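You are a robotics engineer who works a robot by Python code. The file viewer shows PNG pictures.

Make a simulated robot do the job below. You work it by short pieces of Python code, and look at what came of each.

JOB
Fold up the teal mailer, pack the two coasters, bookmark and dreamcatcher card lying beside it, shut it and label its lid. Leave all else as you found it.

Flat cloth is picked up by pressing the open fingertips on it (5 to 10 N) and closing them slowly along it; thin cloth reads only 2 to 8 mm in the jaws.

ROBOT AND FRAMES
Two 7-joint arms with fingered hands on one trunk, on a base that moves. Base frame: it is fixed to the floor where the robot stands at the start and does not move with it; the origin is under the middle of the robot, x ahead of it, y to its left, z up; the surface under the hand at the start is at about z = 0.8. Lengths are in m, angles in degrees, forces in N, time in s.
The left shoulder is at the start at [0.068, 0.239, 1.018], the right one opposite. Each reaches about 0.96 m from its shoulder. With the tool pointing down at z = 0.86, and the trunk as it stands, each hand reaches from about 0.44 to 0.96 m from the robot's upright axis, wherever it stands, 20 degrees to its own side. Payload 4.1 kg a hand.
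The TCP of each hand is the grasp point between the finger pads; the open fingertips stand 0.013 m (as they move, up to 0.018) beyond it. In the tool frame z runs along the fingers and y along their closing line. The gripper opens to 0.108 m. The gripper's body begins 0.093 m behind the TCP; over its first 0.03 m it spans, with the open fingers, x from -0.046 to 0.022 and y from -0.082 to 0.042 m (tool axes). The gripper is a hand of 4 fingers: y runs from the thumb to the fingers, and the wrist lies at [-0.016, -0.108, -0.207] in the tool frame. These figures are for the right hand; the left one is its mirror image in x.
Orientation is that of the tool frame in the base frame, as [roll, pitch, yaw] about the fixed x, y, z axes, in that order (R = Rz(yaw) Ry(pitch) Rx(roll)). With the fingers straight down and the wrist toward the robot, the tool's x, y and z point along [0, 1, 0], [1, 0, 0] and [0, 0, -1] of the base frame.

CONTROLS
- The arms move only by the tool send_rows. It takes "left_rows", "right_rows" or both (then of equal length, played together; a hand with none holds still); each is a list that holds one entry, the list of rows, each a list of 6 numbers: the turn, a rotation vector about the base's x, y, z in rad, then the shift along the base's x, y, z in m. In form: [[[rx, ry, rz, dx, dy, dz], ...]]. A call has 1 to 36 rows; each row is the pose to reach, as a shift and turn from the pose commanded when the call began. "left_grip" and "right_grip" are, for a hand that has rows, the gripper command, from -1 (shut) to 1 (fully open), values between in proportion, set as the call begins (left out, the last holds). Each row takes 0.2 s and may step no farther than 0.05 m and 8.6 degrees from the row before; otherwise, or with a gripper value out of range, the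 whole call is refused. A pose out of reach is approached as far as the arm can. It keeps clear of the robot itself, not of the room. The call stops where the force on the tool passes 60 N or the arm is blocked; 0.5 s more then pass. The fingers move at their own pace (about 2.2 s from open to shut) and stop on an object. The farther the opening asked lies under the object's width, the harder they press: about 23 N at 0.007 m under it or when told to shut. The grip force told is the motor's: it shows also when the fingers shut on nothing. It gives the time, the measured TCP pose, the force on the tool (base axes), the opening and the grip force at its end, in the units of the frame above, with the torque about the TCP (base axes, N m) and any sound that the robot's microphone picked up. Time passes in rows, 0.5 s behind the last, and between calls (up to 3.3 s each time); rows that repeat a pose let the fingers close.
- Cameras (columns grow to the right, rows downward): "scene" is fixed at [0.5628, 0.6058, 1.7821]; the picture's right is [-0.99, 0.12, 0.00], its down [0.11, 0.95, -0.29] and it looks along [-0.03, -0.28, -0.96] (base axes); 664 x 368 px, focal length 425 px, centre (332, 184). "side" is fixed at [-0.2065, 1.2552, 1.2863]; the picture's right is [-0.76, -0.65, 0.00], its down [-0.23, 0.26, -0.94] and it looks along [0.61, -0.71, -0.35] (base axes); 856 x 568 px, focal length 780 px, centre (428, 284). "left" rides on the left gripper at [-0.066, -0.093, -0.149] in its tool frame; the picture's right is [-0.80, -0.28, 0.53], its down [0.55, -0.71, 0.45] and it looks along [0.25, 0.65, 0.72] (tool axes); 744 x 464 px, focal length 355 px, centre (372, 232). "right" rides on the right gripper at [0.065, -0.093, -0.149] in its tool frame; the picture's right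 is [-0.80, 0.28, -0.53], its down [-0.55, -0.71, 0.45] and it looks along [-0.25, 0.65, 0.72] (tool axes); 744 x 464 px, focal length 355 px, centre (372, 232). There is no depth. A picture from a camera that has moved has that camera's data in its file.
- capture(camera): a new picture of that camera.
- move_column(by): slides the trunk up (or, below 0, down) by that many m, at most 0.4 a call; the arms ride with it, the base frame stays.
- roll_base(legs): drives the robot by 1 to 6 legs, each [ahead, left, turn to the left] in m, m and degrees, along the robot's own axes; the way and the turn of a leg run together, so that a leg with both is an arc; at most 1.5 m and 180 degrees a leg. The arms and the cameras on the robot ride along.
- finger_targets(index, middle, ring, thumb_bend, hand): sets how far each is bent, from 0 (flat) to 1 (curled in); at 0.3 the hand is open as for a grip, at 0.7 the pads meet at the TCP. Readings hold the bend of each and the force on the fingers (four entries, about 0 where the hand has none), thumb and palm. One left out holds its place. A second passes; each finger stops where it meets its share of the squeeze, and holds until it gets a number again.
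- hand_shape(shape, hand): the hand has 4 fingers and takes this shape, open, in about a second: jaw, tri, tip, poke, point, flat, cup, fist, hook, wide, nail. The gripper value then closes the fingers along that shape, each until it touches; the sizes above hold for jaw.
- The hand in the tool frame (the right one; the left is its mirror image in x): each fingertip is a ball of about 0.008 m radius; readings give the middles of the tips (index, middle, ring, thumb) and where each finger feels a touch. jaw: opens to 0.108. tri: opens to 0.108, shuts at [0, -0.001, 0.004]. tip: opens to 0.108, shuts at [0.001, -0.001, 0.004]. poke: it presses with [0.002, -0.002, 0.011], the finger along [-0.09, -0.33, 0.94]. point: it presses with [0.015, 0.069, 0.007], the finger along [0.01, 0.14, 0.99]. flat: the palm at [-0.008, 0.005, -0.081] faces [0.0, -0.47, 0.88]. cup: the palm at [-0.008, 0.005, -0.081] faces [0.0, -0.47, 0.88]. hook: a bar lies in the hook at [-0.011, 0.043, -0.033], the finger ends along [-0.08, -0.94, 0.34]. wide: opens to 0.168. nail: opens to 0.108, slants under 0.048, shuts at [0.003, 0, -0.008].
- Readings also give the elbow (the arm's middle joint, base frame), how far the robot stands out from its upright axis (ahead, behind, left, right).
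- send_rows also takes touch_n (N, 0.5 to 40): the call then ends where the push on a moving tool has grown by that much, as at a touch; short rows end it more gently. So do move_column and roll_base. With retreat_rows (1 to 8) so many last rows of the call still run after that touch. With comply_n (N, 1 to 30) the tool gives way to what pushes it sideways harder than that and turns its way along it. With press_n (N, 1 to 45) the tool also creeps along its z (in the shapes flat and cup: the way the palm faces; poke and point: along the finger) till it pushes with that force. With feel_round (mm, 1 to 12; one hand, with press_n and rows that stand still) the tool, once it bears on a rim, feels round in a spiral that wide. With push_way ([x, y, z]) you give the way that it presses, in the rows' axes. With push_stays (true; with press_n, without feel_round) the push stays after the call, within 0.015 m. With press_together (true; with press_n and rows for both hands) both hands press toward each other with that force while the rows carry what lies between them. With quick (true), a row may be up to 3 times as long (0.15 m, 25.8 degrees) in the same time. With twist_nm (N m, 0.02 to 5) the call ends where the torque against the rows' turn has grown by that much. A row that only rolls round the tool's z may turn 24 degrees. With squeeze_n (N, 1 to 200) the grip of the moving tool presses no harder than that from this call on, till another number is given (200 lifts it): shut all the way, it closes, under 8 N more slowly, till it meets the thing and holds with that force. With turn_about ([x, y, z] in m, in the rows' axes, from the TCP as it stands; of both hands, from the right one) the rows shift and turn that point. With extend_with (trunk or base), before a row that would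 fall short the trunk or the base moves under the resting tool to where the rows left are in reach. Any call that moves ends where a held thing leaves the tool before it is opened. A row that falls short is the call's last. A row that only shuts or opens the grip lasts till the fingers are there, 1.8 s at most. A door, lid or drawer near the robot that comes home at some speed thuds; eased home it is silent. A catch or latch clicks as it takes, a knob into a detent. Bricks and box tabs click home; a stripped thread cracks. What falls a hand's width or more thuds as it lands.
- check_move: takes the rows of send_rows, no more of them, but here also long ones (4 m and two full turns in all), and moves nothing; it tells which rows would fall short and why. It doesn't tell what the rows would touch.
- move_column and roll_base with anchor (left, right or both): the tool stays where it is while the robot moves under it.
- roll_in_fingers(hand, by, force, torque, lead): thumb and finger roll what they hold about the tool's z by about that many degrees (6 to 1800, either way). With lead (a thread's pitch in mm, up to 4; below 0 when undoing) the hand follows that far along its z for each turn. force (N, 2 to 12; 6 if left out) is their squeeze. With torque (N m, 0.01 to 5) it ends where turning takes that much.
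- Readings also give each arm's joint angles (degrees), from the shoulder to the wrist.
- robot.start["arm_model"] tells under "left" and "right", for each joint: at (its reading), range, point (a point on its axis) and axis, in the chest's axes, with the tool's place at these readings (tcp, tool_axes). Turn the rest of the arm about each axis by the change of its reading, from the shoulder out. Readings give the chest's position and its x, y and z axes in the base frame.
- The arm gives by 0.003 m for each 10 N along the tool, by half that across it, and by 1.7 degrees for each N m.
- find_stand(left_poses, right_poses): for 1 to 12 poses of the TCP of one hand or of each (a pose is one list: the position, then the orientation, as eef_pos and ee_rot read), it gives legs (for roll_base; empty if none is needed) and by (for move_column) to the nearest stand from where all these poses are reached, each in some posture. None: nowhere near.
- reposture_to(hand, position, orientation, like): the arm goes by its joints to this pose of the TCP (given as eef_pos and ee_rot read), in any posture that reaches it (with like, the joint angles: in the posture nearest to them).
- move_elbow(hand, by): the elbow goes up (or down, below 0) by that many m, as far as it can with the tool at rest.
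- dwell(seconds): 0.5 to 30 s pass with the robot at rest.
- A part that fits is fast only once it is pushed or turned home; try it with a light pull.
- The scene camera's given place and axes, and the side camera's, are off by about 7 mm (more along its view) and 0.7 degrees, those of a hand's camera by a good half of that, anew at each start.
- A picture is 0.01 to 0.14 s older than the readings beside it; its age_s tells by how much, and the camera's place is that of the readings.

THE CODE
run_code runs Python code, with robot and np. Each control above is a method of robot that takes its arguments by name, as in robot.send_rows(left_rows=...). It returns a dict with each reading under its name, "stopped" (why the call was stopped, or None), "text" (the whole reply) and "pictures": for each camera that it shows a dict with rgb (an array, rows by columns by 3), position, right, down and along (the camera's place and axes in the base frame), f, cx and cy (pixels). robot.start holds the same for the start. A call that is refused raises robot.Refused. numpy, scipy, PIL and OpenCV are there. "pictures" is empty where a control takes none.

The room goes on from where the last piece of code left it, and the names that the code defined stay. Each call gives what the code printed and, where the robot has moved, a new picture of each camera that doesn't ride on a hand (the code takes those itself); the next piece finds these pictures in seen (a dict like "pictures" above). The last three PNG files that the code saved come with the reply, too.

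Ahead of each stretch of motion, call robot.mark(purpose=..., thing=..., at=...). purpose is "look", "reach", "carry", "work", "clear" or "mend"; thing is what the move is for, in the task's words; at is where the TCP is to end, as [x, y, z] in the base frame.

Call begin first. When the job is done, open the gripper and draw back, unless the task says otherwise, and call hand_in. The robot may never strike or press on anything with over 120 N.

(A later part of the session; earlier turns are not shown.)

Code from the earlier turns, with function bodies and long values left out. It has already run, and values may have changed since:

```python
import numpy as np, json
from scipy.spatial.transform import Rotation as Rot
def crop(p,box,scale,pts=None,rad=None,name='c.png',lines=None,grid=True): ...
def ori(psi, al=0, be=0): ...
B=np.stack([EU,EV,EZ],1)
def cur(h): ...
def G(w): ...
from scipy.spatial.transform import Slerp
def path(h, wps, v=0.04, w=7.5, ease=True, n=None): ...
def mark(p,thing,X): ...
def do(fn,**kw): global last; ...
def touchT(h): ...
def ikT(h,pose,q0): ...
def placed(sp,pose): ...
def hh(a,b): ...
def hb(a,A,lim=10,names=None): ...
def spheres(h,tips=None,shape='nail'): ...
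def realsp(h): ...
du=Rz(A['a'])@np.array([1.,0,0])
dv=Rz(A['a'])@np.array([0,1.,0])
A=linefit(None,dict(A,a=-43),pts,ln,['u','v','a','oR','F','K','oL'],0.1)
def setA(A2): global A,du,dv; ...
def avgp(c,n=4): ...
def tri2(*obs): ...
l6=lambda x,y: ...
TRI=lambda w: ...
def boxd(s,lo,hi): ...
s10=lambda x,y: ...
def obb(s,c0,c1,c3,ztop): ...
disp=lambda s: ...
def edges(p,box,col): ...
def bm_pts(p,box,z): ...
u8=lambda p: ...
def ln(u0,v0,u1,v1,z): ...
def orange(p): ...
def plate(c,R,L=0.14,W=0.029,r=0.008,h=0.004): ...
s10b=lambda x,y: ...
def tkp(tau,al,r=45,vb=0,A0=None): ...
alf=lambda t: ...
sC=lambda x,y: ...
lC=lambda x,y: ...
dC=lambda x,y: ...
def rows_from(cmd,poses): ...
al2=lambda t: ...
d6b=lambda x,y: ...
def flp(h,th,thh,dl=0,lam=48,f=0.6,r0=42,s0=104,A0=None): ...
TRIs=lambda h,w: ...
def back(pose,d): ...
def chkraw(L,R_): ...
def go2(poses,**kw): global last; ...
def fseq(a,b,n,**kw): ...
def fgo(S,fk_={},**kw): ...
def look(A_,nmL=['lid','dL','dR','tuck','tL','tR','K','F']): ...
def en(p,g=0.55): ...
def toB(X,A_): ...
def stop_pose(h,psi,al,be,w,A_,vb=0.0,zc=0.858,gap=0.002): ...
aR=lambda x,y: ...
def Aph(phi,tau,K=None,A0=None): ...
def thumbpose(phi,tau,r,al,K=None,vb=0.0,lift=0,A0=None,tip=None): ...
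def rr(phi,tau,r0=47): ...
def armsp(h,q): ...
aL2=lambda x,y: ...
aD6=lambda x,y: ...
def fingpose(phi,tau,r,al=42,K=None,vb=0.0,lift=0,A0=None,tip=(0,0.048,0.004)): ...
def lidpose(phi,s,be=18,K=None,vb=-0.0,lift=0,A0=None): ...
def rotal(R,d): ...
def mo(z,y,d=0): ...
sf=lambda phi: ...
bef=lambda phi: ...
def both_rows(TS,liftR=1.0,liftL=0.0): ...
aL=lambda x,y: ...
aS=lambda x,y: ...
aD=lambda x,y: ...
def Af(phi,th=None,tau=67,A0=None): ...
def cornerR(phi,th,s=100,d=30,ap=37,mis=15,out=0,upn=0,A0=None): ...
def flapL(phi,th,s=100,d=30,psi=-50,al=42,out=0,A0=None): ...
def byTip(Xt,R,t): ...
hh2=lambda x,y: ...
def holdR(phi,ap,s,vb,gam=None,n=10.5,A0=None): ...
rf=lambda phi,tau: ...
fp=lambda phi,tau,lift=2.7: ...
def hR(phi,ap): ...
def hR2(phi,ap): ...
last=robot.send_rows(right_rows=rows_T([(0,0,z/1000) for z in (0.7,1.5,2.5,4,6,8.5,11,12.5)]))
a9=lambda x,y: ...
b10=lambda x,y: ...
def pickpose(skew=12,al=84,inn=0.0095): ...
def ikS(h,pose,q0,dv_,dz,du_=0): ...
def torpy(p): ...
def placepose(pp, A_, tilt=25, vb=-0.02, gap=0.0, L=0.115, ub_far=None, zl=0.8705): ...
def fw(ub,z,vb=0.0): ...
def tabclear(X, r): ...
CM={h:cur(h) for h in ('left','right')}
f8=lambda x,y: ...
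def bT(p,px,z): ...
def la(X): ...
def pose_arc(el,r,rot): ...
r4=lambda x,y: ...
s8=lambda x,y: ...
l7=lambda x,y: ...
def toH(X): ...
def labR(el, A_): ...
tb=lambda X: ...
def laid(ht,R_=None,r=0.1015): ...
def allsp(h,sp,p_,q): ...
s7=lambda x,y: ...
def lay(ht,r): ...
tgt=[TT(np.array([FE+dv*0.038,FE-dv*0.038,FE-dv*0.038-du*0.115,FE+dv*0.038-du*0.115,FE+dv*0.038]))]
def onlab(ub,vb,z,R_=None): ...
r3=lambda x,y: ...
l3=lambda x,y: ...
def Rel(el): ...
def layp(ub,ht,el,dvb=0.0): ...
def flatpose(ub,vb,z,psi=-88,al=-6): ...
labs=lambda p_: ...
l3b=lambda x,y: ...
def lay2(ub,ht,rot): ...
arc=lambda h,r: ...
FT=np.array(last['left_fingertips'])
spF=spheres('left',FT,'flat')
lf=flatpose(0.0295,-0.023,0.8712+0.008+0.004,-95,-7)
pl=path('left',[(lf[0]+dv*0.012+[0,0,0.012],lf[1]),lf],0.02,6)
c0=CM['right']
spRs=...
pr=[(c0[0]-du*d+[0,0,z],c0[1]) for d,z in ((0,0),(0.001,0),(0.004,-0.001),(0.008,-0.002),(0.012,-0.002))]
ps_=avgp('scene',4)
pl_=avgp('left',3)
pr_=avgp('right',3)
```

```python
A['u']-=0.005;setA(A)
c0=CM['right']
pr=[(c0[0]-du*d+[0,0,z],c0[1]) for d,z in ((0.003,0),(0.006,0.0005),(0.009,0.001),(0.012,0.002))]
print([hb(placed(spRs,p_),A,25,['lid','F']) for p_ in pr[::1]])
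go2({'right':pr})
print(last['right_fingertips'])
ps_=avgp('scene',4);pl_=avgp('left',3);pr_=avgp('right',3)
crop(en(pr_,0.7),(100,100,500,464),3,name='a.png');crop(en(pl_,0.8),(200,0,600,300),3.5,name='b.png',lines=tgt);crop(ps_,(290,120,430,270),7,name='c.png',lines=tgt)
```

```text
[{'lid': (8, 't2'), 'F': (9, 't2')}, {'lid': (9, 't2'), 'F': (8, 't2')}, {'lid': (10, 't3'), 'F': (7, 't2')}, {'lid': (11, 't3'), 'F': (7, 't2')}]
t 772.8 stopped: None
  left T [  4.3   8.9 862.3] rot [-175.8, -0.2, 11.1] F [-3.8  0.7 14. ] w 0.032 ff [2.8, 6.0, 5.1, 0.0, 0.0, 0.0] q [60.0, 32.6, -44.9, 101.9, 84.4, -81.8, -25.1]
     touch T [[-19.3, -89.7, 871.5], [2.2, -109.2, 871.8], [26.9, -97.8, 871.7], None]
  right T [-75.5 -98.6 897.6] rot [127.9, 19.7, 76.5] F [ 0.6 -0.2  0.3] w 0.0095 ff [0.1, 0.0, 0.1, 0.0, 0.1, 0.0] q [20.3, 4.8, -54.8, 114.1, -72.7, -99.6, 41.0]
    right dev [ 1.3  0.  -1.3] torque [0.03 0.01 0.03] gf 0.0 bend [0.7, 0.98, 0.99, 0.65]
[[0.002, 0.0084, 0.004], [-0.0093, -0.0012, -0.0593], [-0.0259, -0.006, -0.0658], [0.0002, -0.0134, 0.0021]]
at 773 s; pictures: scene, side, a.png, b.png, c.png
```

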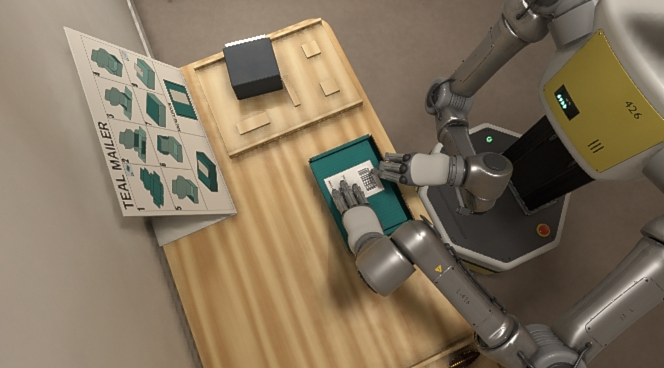

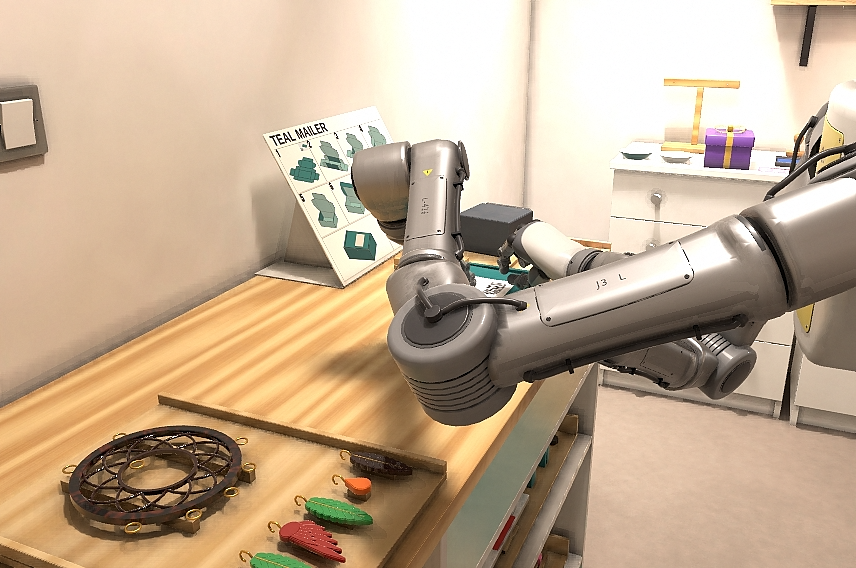

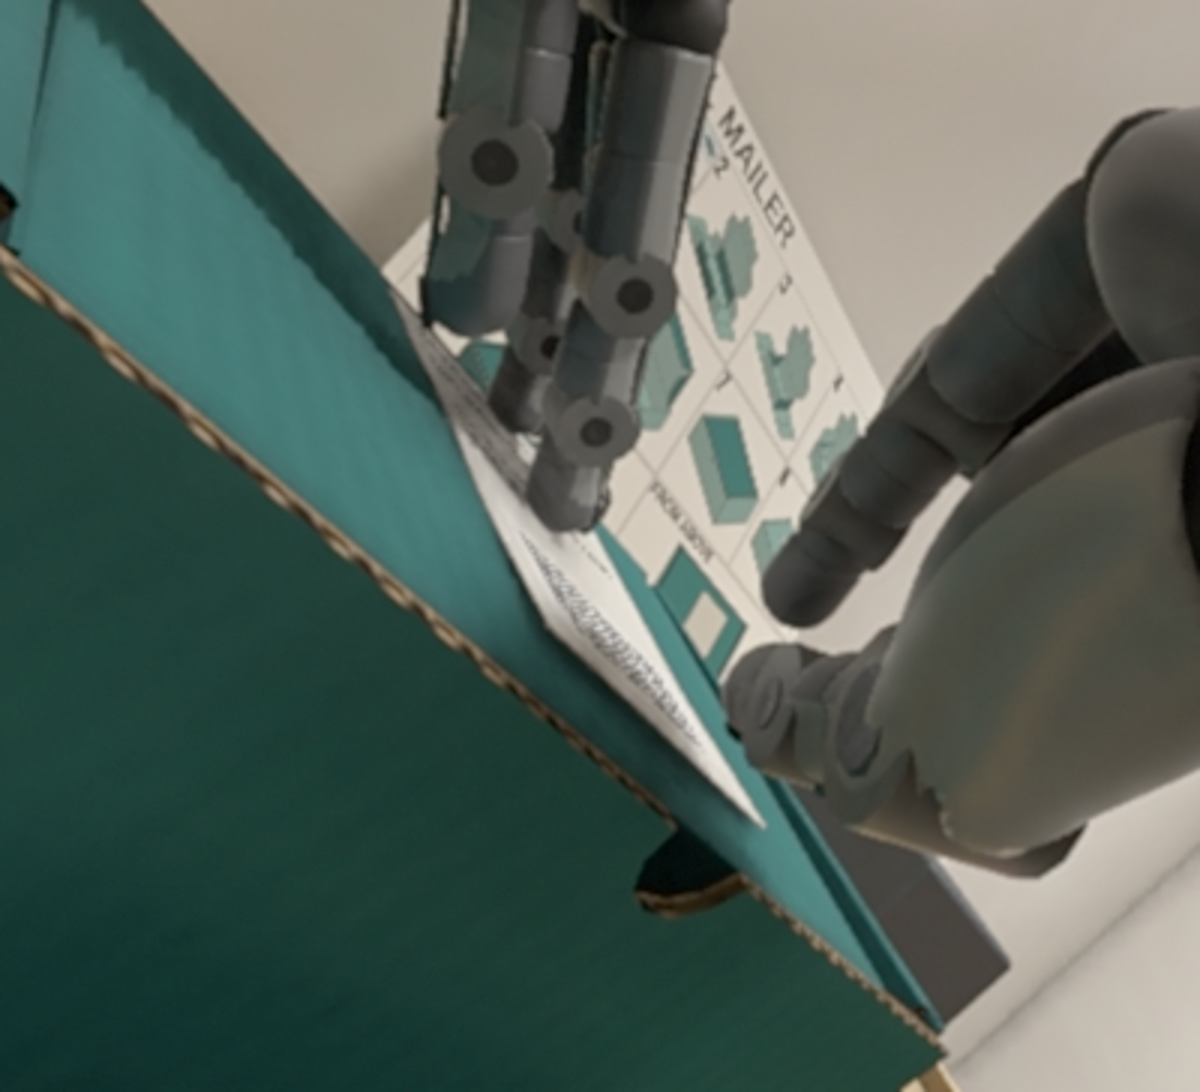

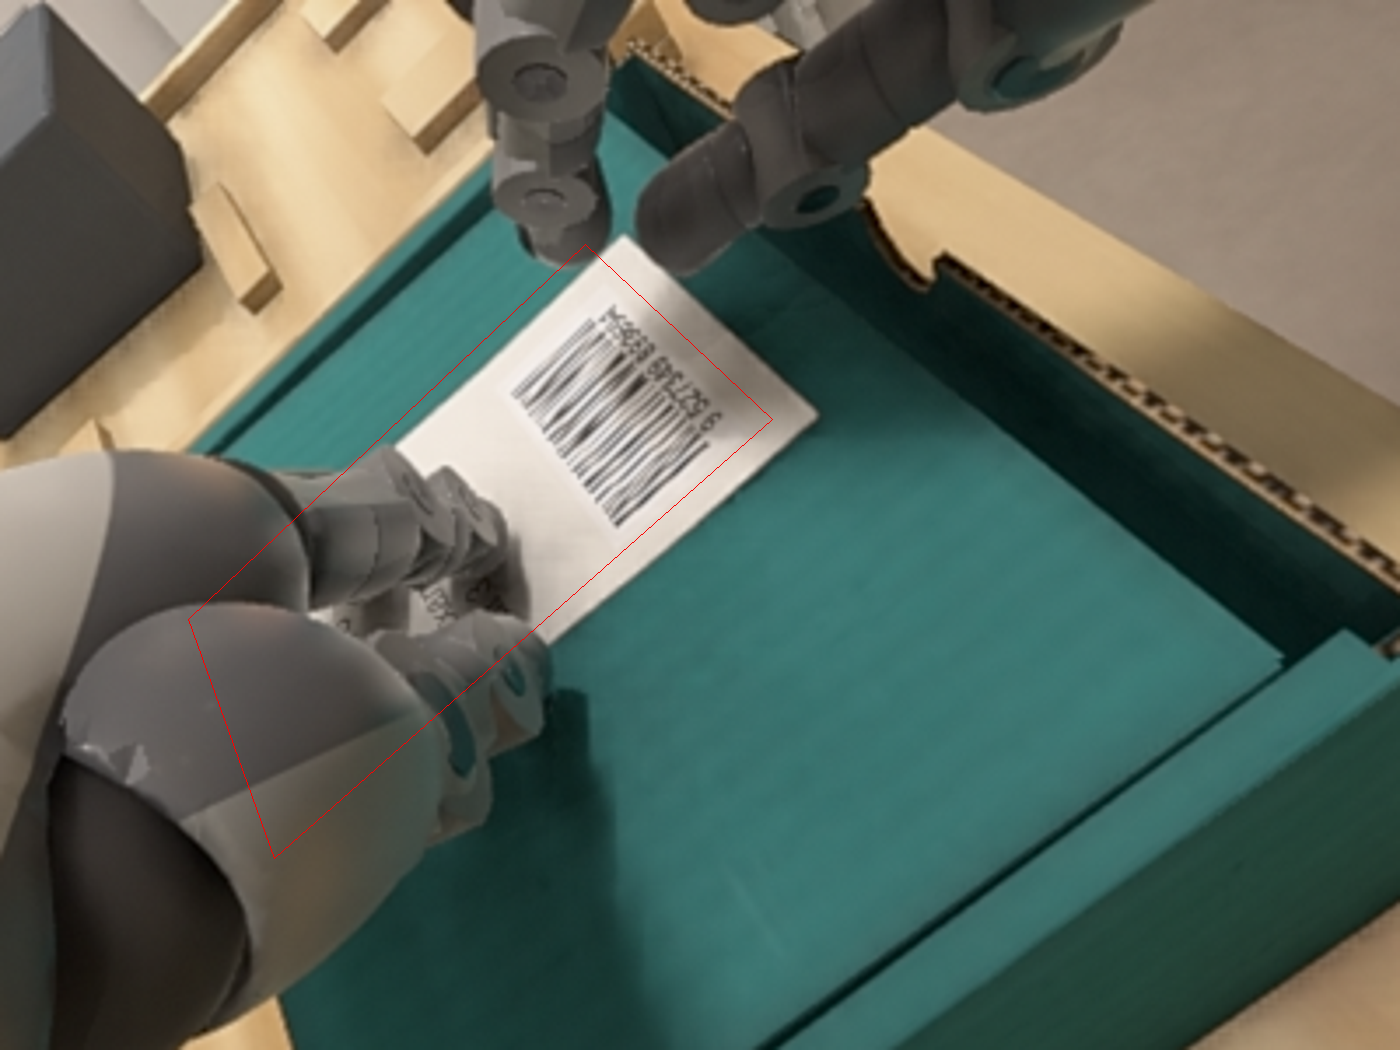

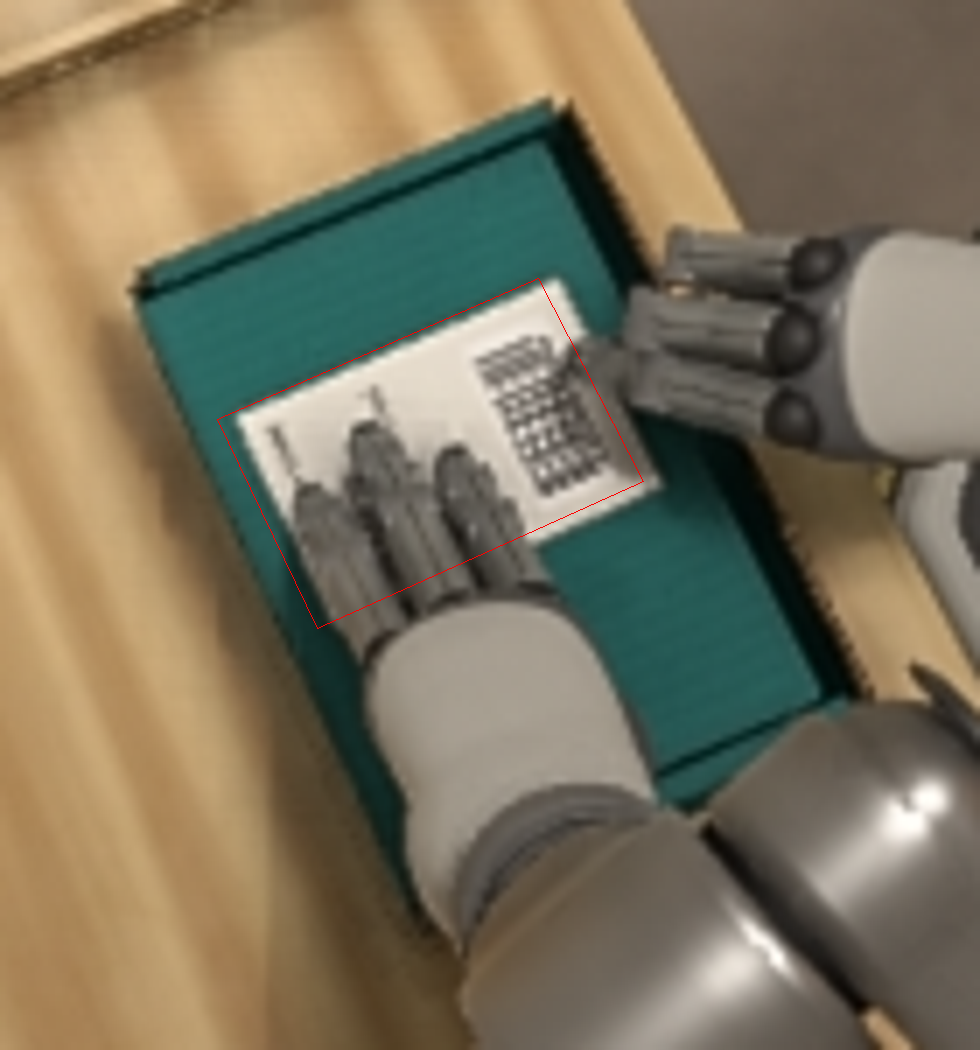

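```python
A['u']=-0.0325;setA(A)
CM['left']=cur('left');l0=CM['left']
def lp(du_,dv_,dz): return (l0[0]+du*du_+dv*dv_+[0,0,dz],l0[1])
pl=[lp(0,0,0.003),lp(0,0,0.012),lp(-0.003,0,0.021),lp(-0.016,0.002,0.025),lp(-0.038,0.004,0.026),lp(-0.057,0.006,0.025),lp(-0.065,0.007,0.020),lp(-0.066,0.007,0.013),lp(-0.066,0.007,0.007),lp(-0.066,0.007,0.002),lp(-0.066,0.007,-0.002)]+[lp(-0.066,0.007,-0.002)]*3
c0=CM['right'];Rend=ori(-8,50)
rEnd=(np.array([-0.13,-0.29,1.0]),Rend)
pr=path('right',[(c0[0]+[-0.018,-0.004,0.035],c0[1]),(c0[0]+[-0.042,-0.07,0.085],Slerp([0,1],Rot.from_matrix([c0[1],Rend]))(0.35).as_matrix()),rEnd],0.035,6.5)
print(len(pr),len(pl));pr=pr+[pr[-1]]*(len(pl)-len(pr))
print(robot.check_move(right_rows=rows_from(CM['right'],pr),left_rows=rows_from(CM['left'],pl))['text'].split('\n')[0])
q=np.array(last['right_joint angles']);q2=np.array(last['left_joint angles']);out=[]
for k,(a_,b_) in enumerate(zip(pr,pl)):
    w_=min(0.1,0.01+0.01*(k+1))
    sp_=spheres('right',np.array([[0.001,0.008+w_/2,0.004],[-0.0107,-0.0037,-0.0517],[-0.0273,-0.0083,-0.0595],[-0.002,-0.009-w_/2,0.003]]),'jaw')
    q=ikT('right',a_,q)[0];q2=ikT('left',b_,q2)[0];s=armsp('right',q)
    out.append((hh(allsp('right',sp_,a_,q),allsp('left',spF,b_,q2))[0],hb(placed(sp_,a_),A,25,['lid','F','oR']),round(tabclear(s[0],s[1]).min()*1000)))
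print(out)
if min(o[0] for o in out)>25:
    mark('work','label',pl[-1][0])
    go2({'right':pr,'left':pl},right_grip=1,left_grip=1)
    print(last['left_shape'],last['left_fingertips'])
    ps_=avgp('scene',4);pl_=avgp('left',3);pr_=avgp('right',3)
    crop(en(pr_,0.7),(0,0,744,464),2,name='a.png');crop(en(pl_,0.8),(200,0,600,300),3.5,name='b.png');crop(ps_,(290,120,430,270),7,name='c.png')
```

```text
9 14
right hand would fall short: row 6, 7, 8, 9, 10, 11, 12, 13, 14 (row 6: joint 4 at its end (1 is at the shoulder); short by 0.029 m and 5.0 degrees; the last pose is in reach with the trunk moved by 0.15 m; with extend_with the robot looks for a place from which the rows are in reach)
[(47, {'F': (21, 't3')}, 106), (68, {}, 138), (91, {}, 170), (115, {}, 179), (125, {}, 186), (143, {}, 179), (172, {}, 169), (187, {}, 163), (206, {}, 155), (208, {}, 154), (210, {}, 154), (210, {}, 154), (210, {}, 154), (210, {}, 154)]
t 775.1 stopped: None
  left T [-52.   16.2 881. ] rot [-173.0, 0.4, 11.8] F [-1.4  0.4 -0.2] w 0.0 ff [0.1, 0.0, 0.0, 0.0, 0.1, 0.1] q [59.1, 35.7, -45.0, 114.6, 83.7, -84.7, -14.2]
  right T [-120.  -190.3  988.4] rot [130.1, 11.0, 87.2] F [-0.5 -0.2  0.7] w 0.1004 ff [0.0, 0.0, 0.0, 0.0, 0.0, 0.1] q [10.6, -1.8, -39.9, 144.0, -62.4, -84.7, 15.8]
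  >> right hand out of reach, approached as far as the arm can: row 6 (row 6: joint 4 at its end (1 is at the shoulder); short by 0.03 m and 5.0 degrees)
    right dev [ 10.   99.7 -11.6] torque [0.01 0.01 0.01] gf 0.1 bend [0.31, 0.93, 0.95, 0.32]
    left dev [ 9.8  1.2 20.7] torque [-0.02 -0.02  0.02] gf 0.0 bend [0.0, 0.0, 0.0, 0.3]
flat [[-0.0118, 0.1042, -0.0256], [0.0109, 0.1137, -0.0213], [0.0349, 0.1046, -0.0258], [-0.0141, 0.0539, -0.0303]]
at 779 s; pictures: scene, side, a.png, b.png, c.png
```

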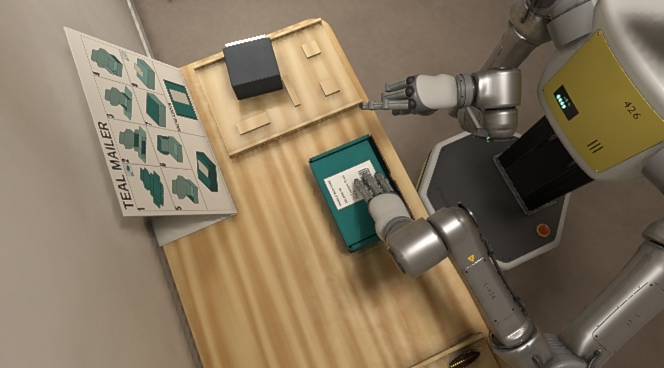

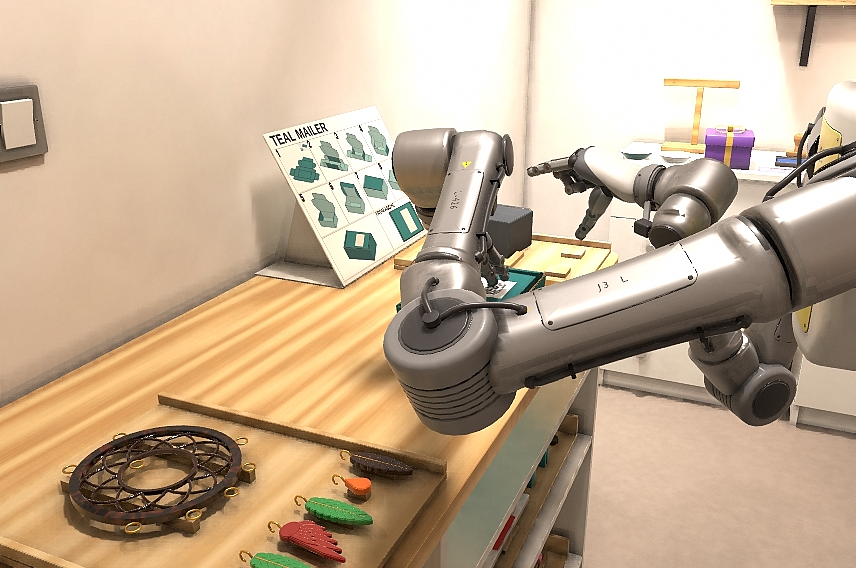

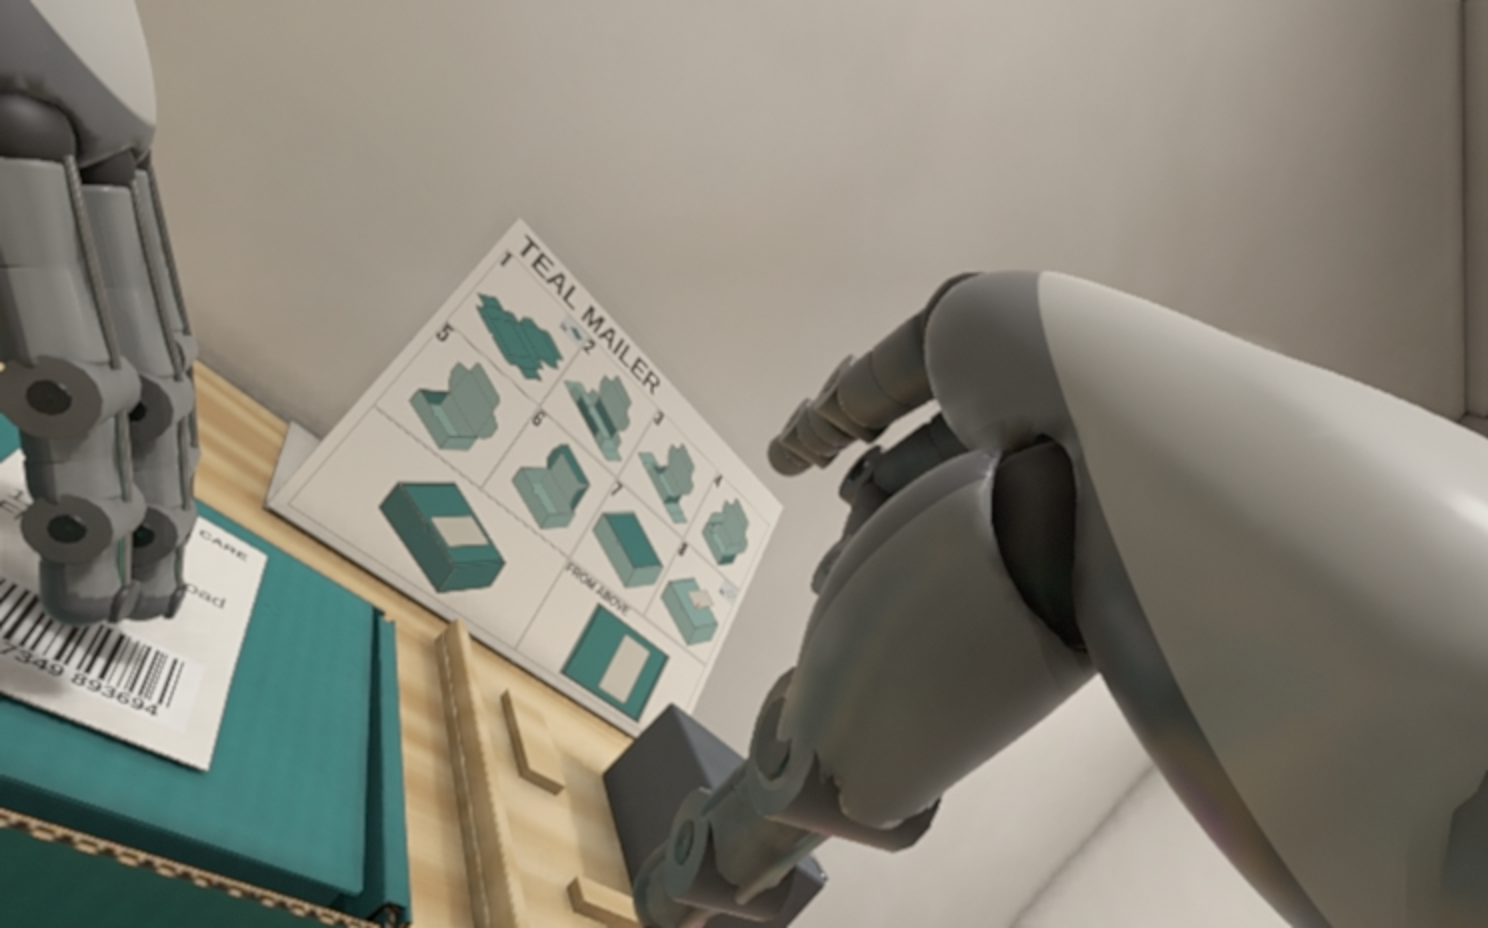

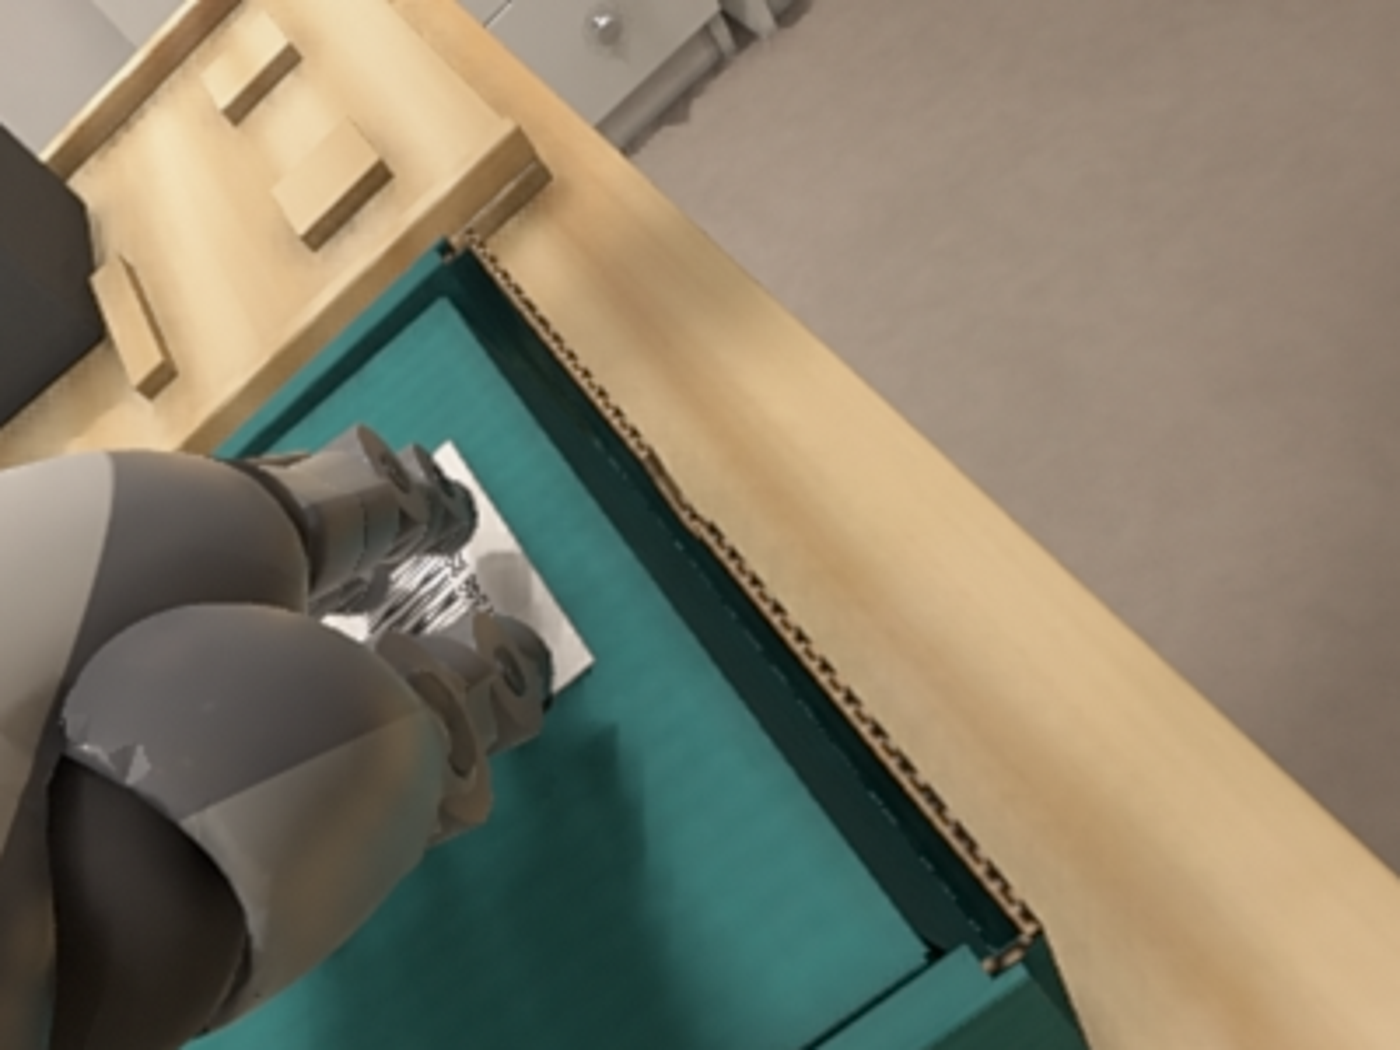

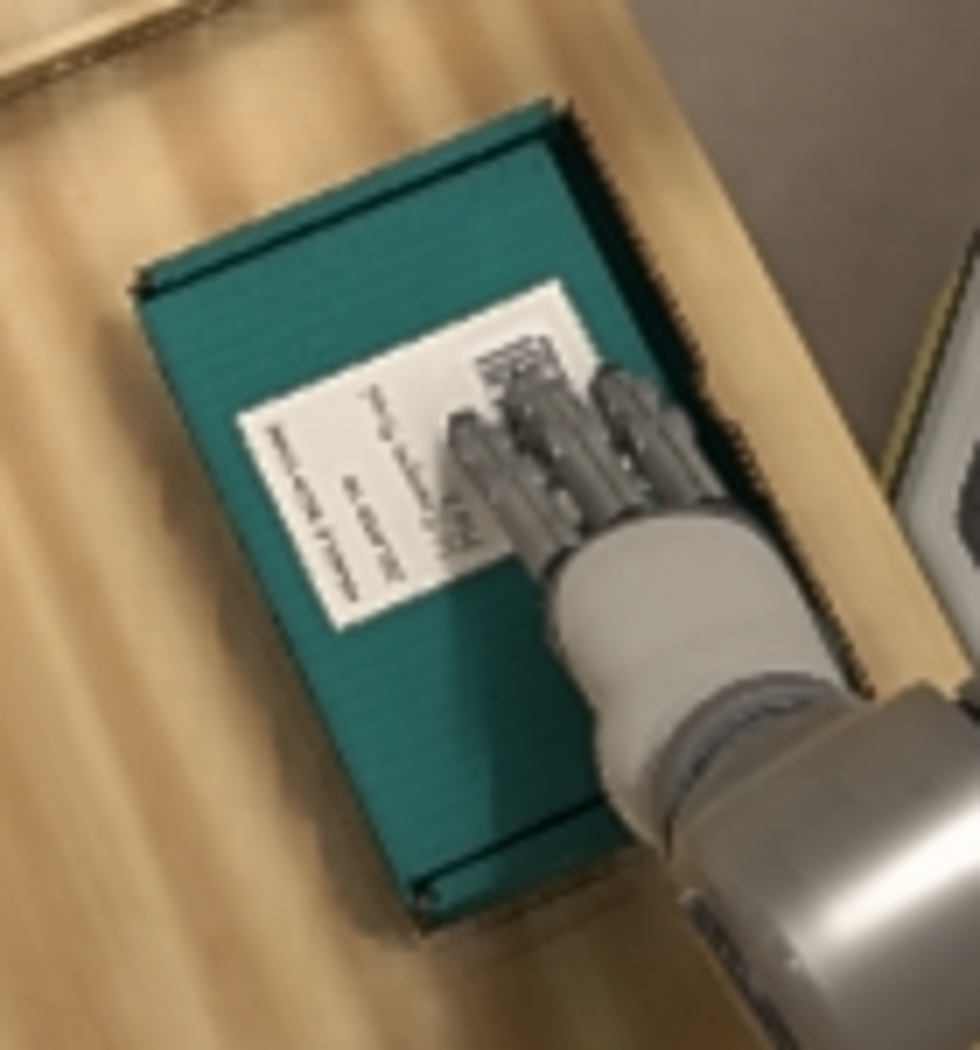

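```python
CM={h:cur(h) for h in ('left','right')}
l0=CM['left'];print(tb(l0[0]+l0[1]@np.array(last['left_fingertips'][1]))*1000)
pl=[lp(-0.007,0,-0.002)]+[lp(-0.008,0,-0.004)]*9
go2({'left':pl},press_n=12,push_way=[0,0,-1])
print(last['left_fingertips'],[None if t is None else (tb(np.array(t)/1000)*1000).round(1) for t in touchT('left')])
pr_=avgp('right',3);ps_=avgp('scene',4)
crop(en(pr_,0.7),(0,180,260,464),4.5,name='a.png');crop(ps_,(290,120,430,270),7,name='c.png')
```

```text
[-19.05838698 -18.03466724 888.20841542]
t 783.4 stopped: None
  left T [-58.6  15.2 860.8] rot [-175.3, -0.1, 11.9] F [ 0.3  2.  11. ] w 0.0 ff [0.0, 9.9, 0.0, 0.0, 0.0, 0.1] q [55.8, 36.0, -45.3, 116.0, 81.6, -82.0, -15.2]
     touch T [None, [-58.5, -103.7, 870.1], None, None]
  right T [-119.8 -188.4  989.4] rot [129.9, 11.0, 87.0] F [ 0.2 -0.1 -0.6] w 0.1004 ff [0.1, 0.0, 0.0, 0.0, 0.1, 0.0] q [10.5, -1.7, -39.9, 143.9, -62.4, -84.7, 15.9]
    left dev [  1.4  -0.8 -16.2] torque [-1.2   0.01 -0.02] gf 0.0 bend [0.0, 0.0, 0.0, 0.3]
[[-0.0118, 0.1042, -0.0256], [0.0113, 0.1169, -0.0238], [0.0349, 0.1046, -0.0258], [-0.0141, 0.0539, -0.0303]] [None, array([-26.3, -21.8, 870.1]), None, None]
at 786 s; pictures: scene, side, a.png, c.png
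```

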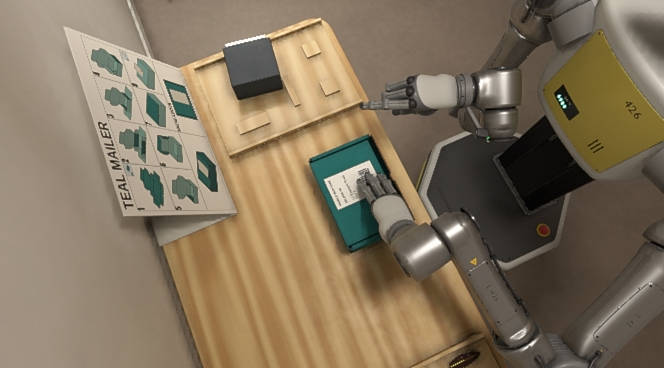

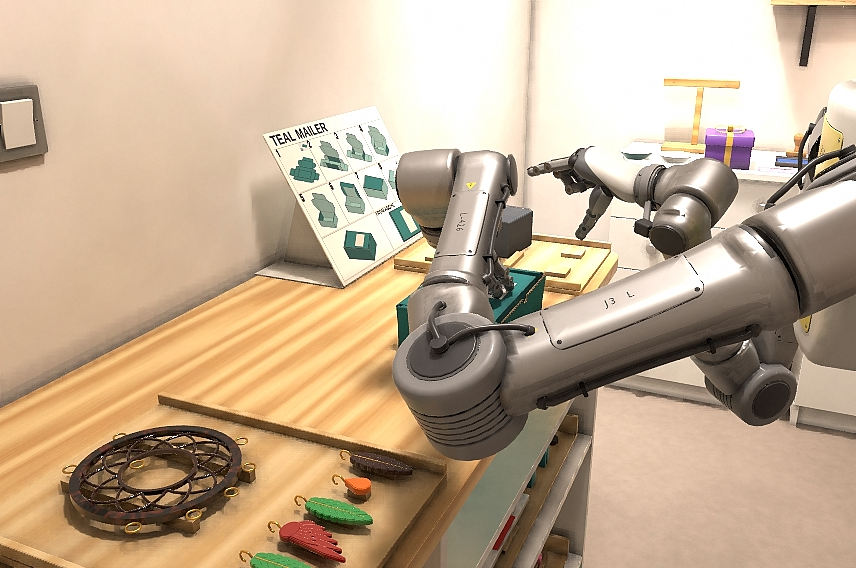

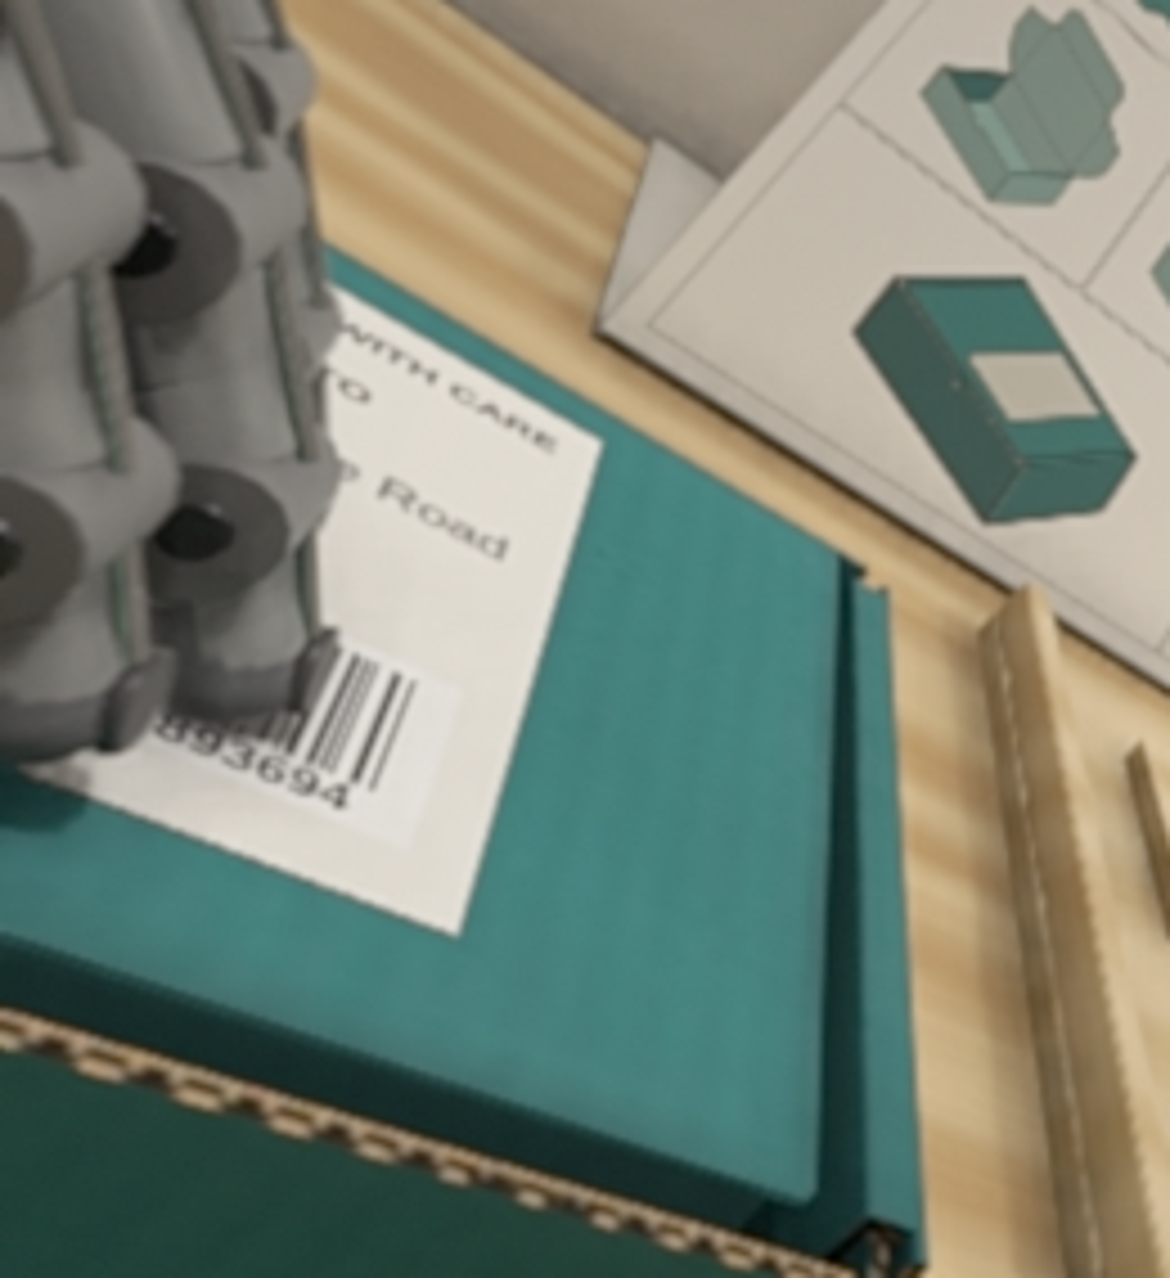

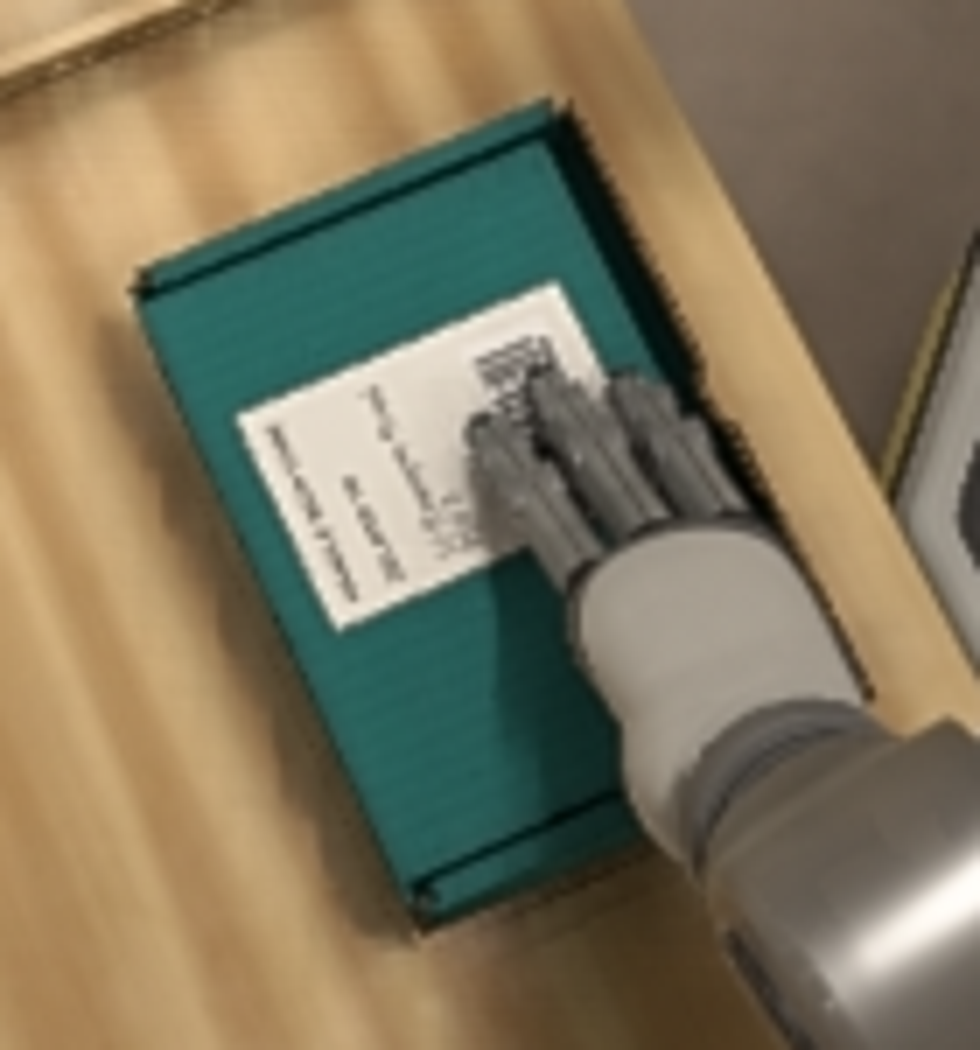

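```python
CM['left']=cur('left');l0=CM['left']
def pat(u0,u1,zd):
    d=u1-u0
    return [lp(u0,0,0.008),lp(u0+0.05*d,0,0.018),lp(u0+0.5*d,0,0.022),lp(u0+0.95*d,0,0.018),lp(u1,0,0.011),lp(u1,0,0.004),lp(u1,0,zd)]+[lp(u1,0,zd)]*3
pl=pat(0,0.034,-0.0015)
t_=robot.check_move(left_rows=rows_from(CM['left'],pl))['text'].split('\n')[0];print(t_)
if t_.startswith('every'):
    mark('work','label',pl[-1][0])
    go2({'left':pl})
    print([None if t is None else (tb(np.array(t)/1000)*1000).round(1) for t in touchT('left')])
    pr_=avgp('right',3);ps_=avgp('scene',4)
    crop(en(pr_,0.7),(0,180,260,464),4.5,name='a.png');crop(ps_,(290,120,430,270),7,name='c.png')
```

```text
every row is in reach
t 791.0 stopped: None
  left T [-25.2  16.  858.9] rot [-176.0, -0.1, 11.6] F [-3.1  4.3 11.6] w 0.0 ff [0.0, 10.1, 0.8, 0.1, 0.1, 0.0] q [57.4, 34.8, -44.9, 108.9, 83.4, -81.4, -21.0]
     touch T [None, [-24.4, -103.7, 871.2], [0.7, -93.5, 870.8], None]
  right T [-120.  -188.2  989.5] rot [129.9, 11.0, 87.0] F [-0.1 -0.2  0.2] w 0.1004 ff [0.0, 0.0, 0.1, 0.0, 0.1, 0.0] q [10.6, -1.7, -39.8, 143.9, -62.3, -84.7, 15.9]
    left dev [-0.6  0.3 -0.4] torque [-1.35 -0.06 -0.25] gf 0.0 bend [0.0, 0.0, 0.0, 0.3]
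[None, array([  7.8, -22.3, 871.2]), array([ 33. , -12.5, 870.8]), None]
at 794 s; pictures: scene, side, a.png, c.png
```

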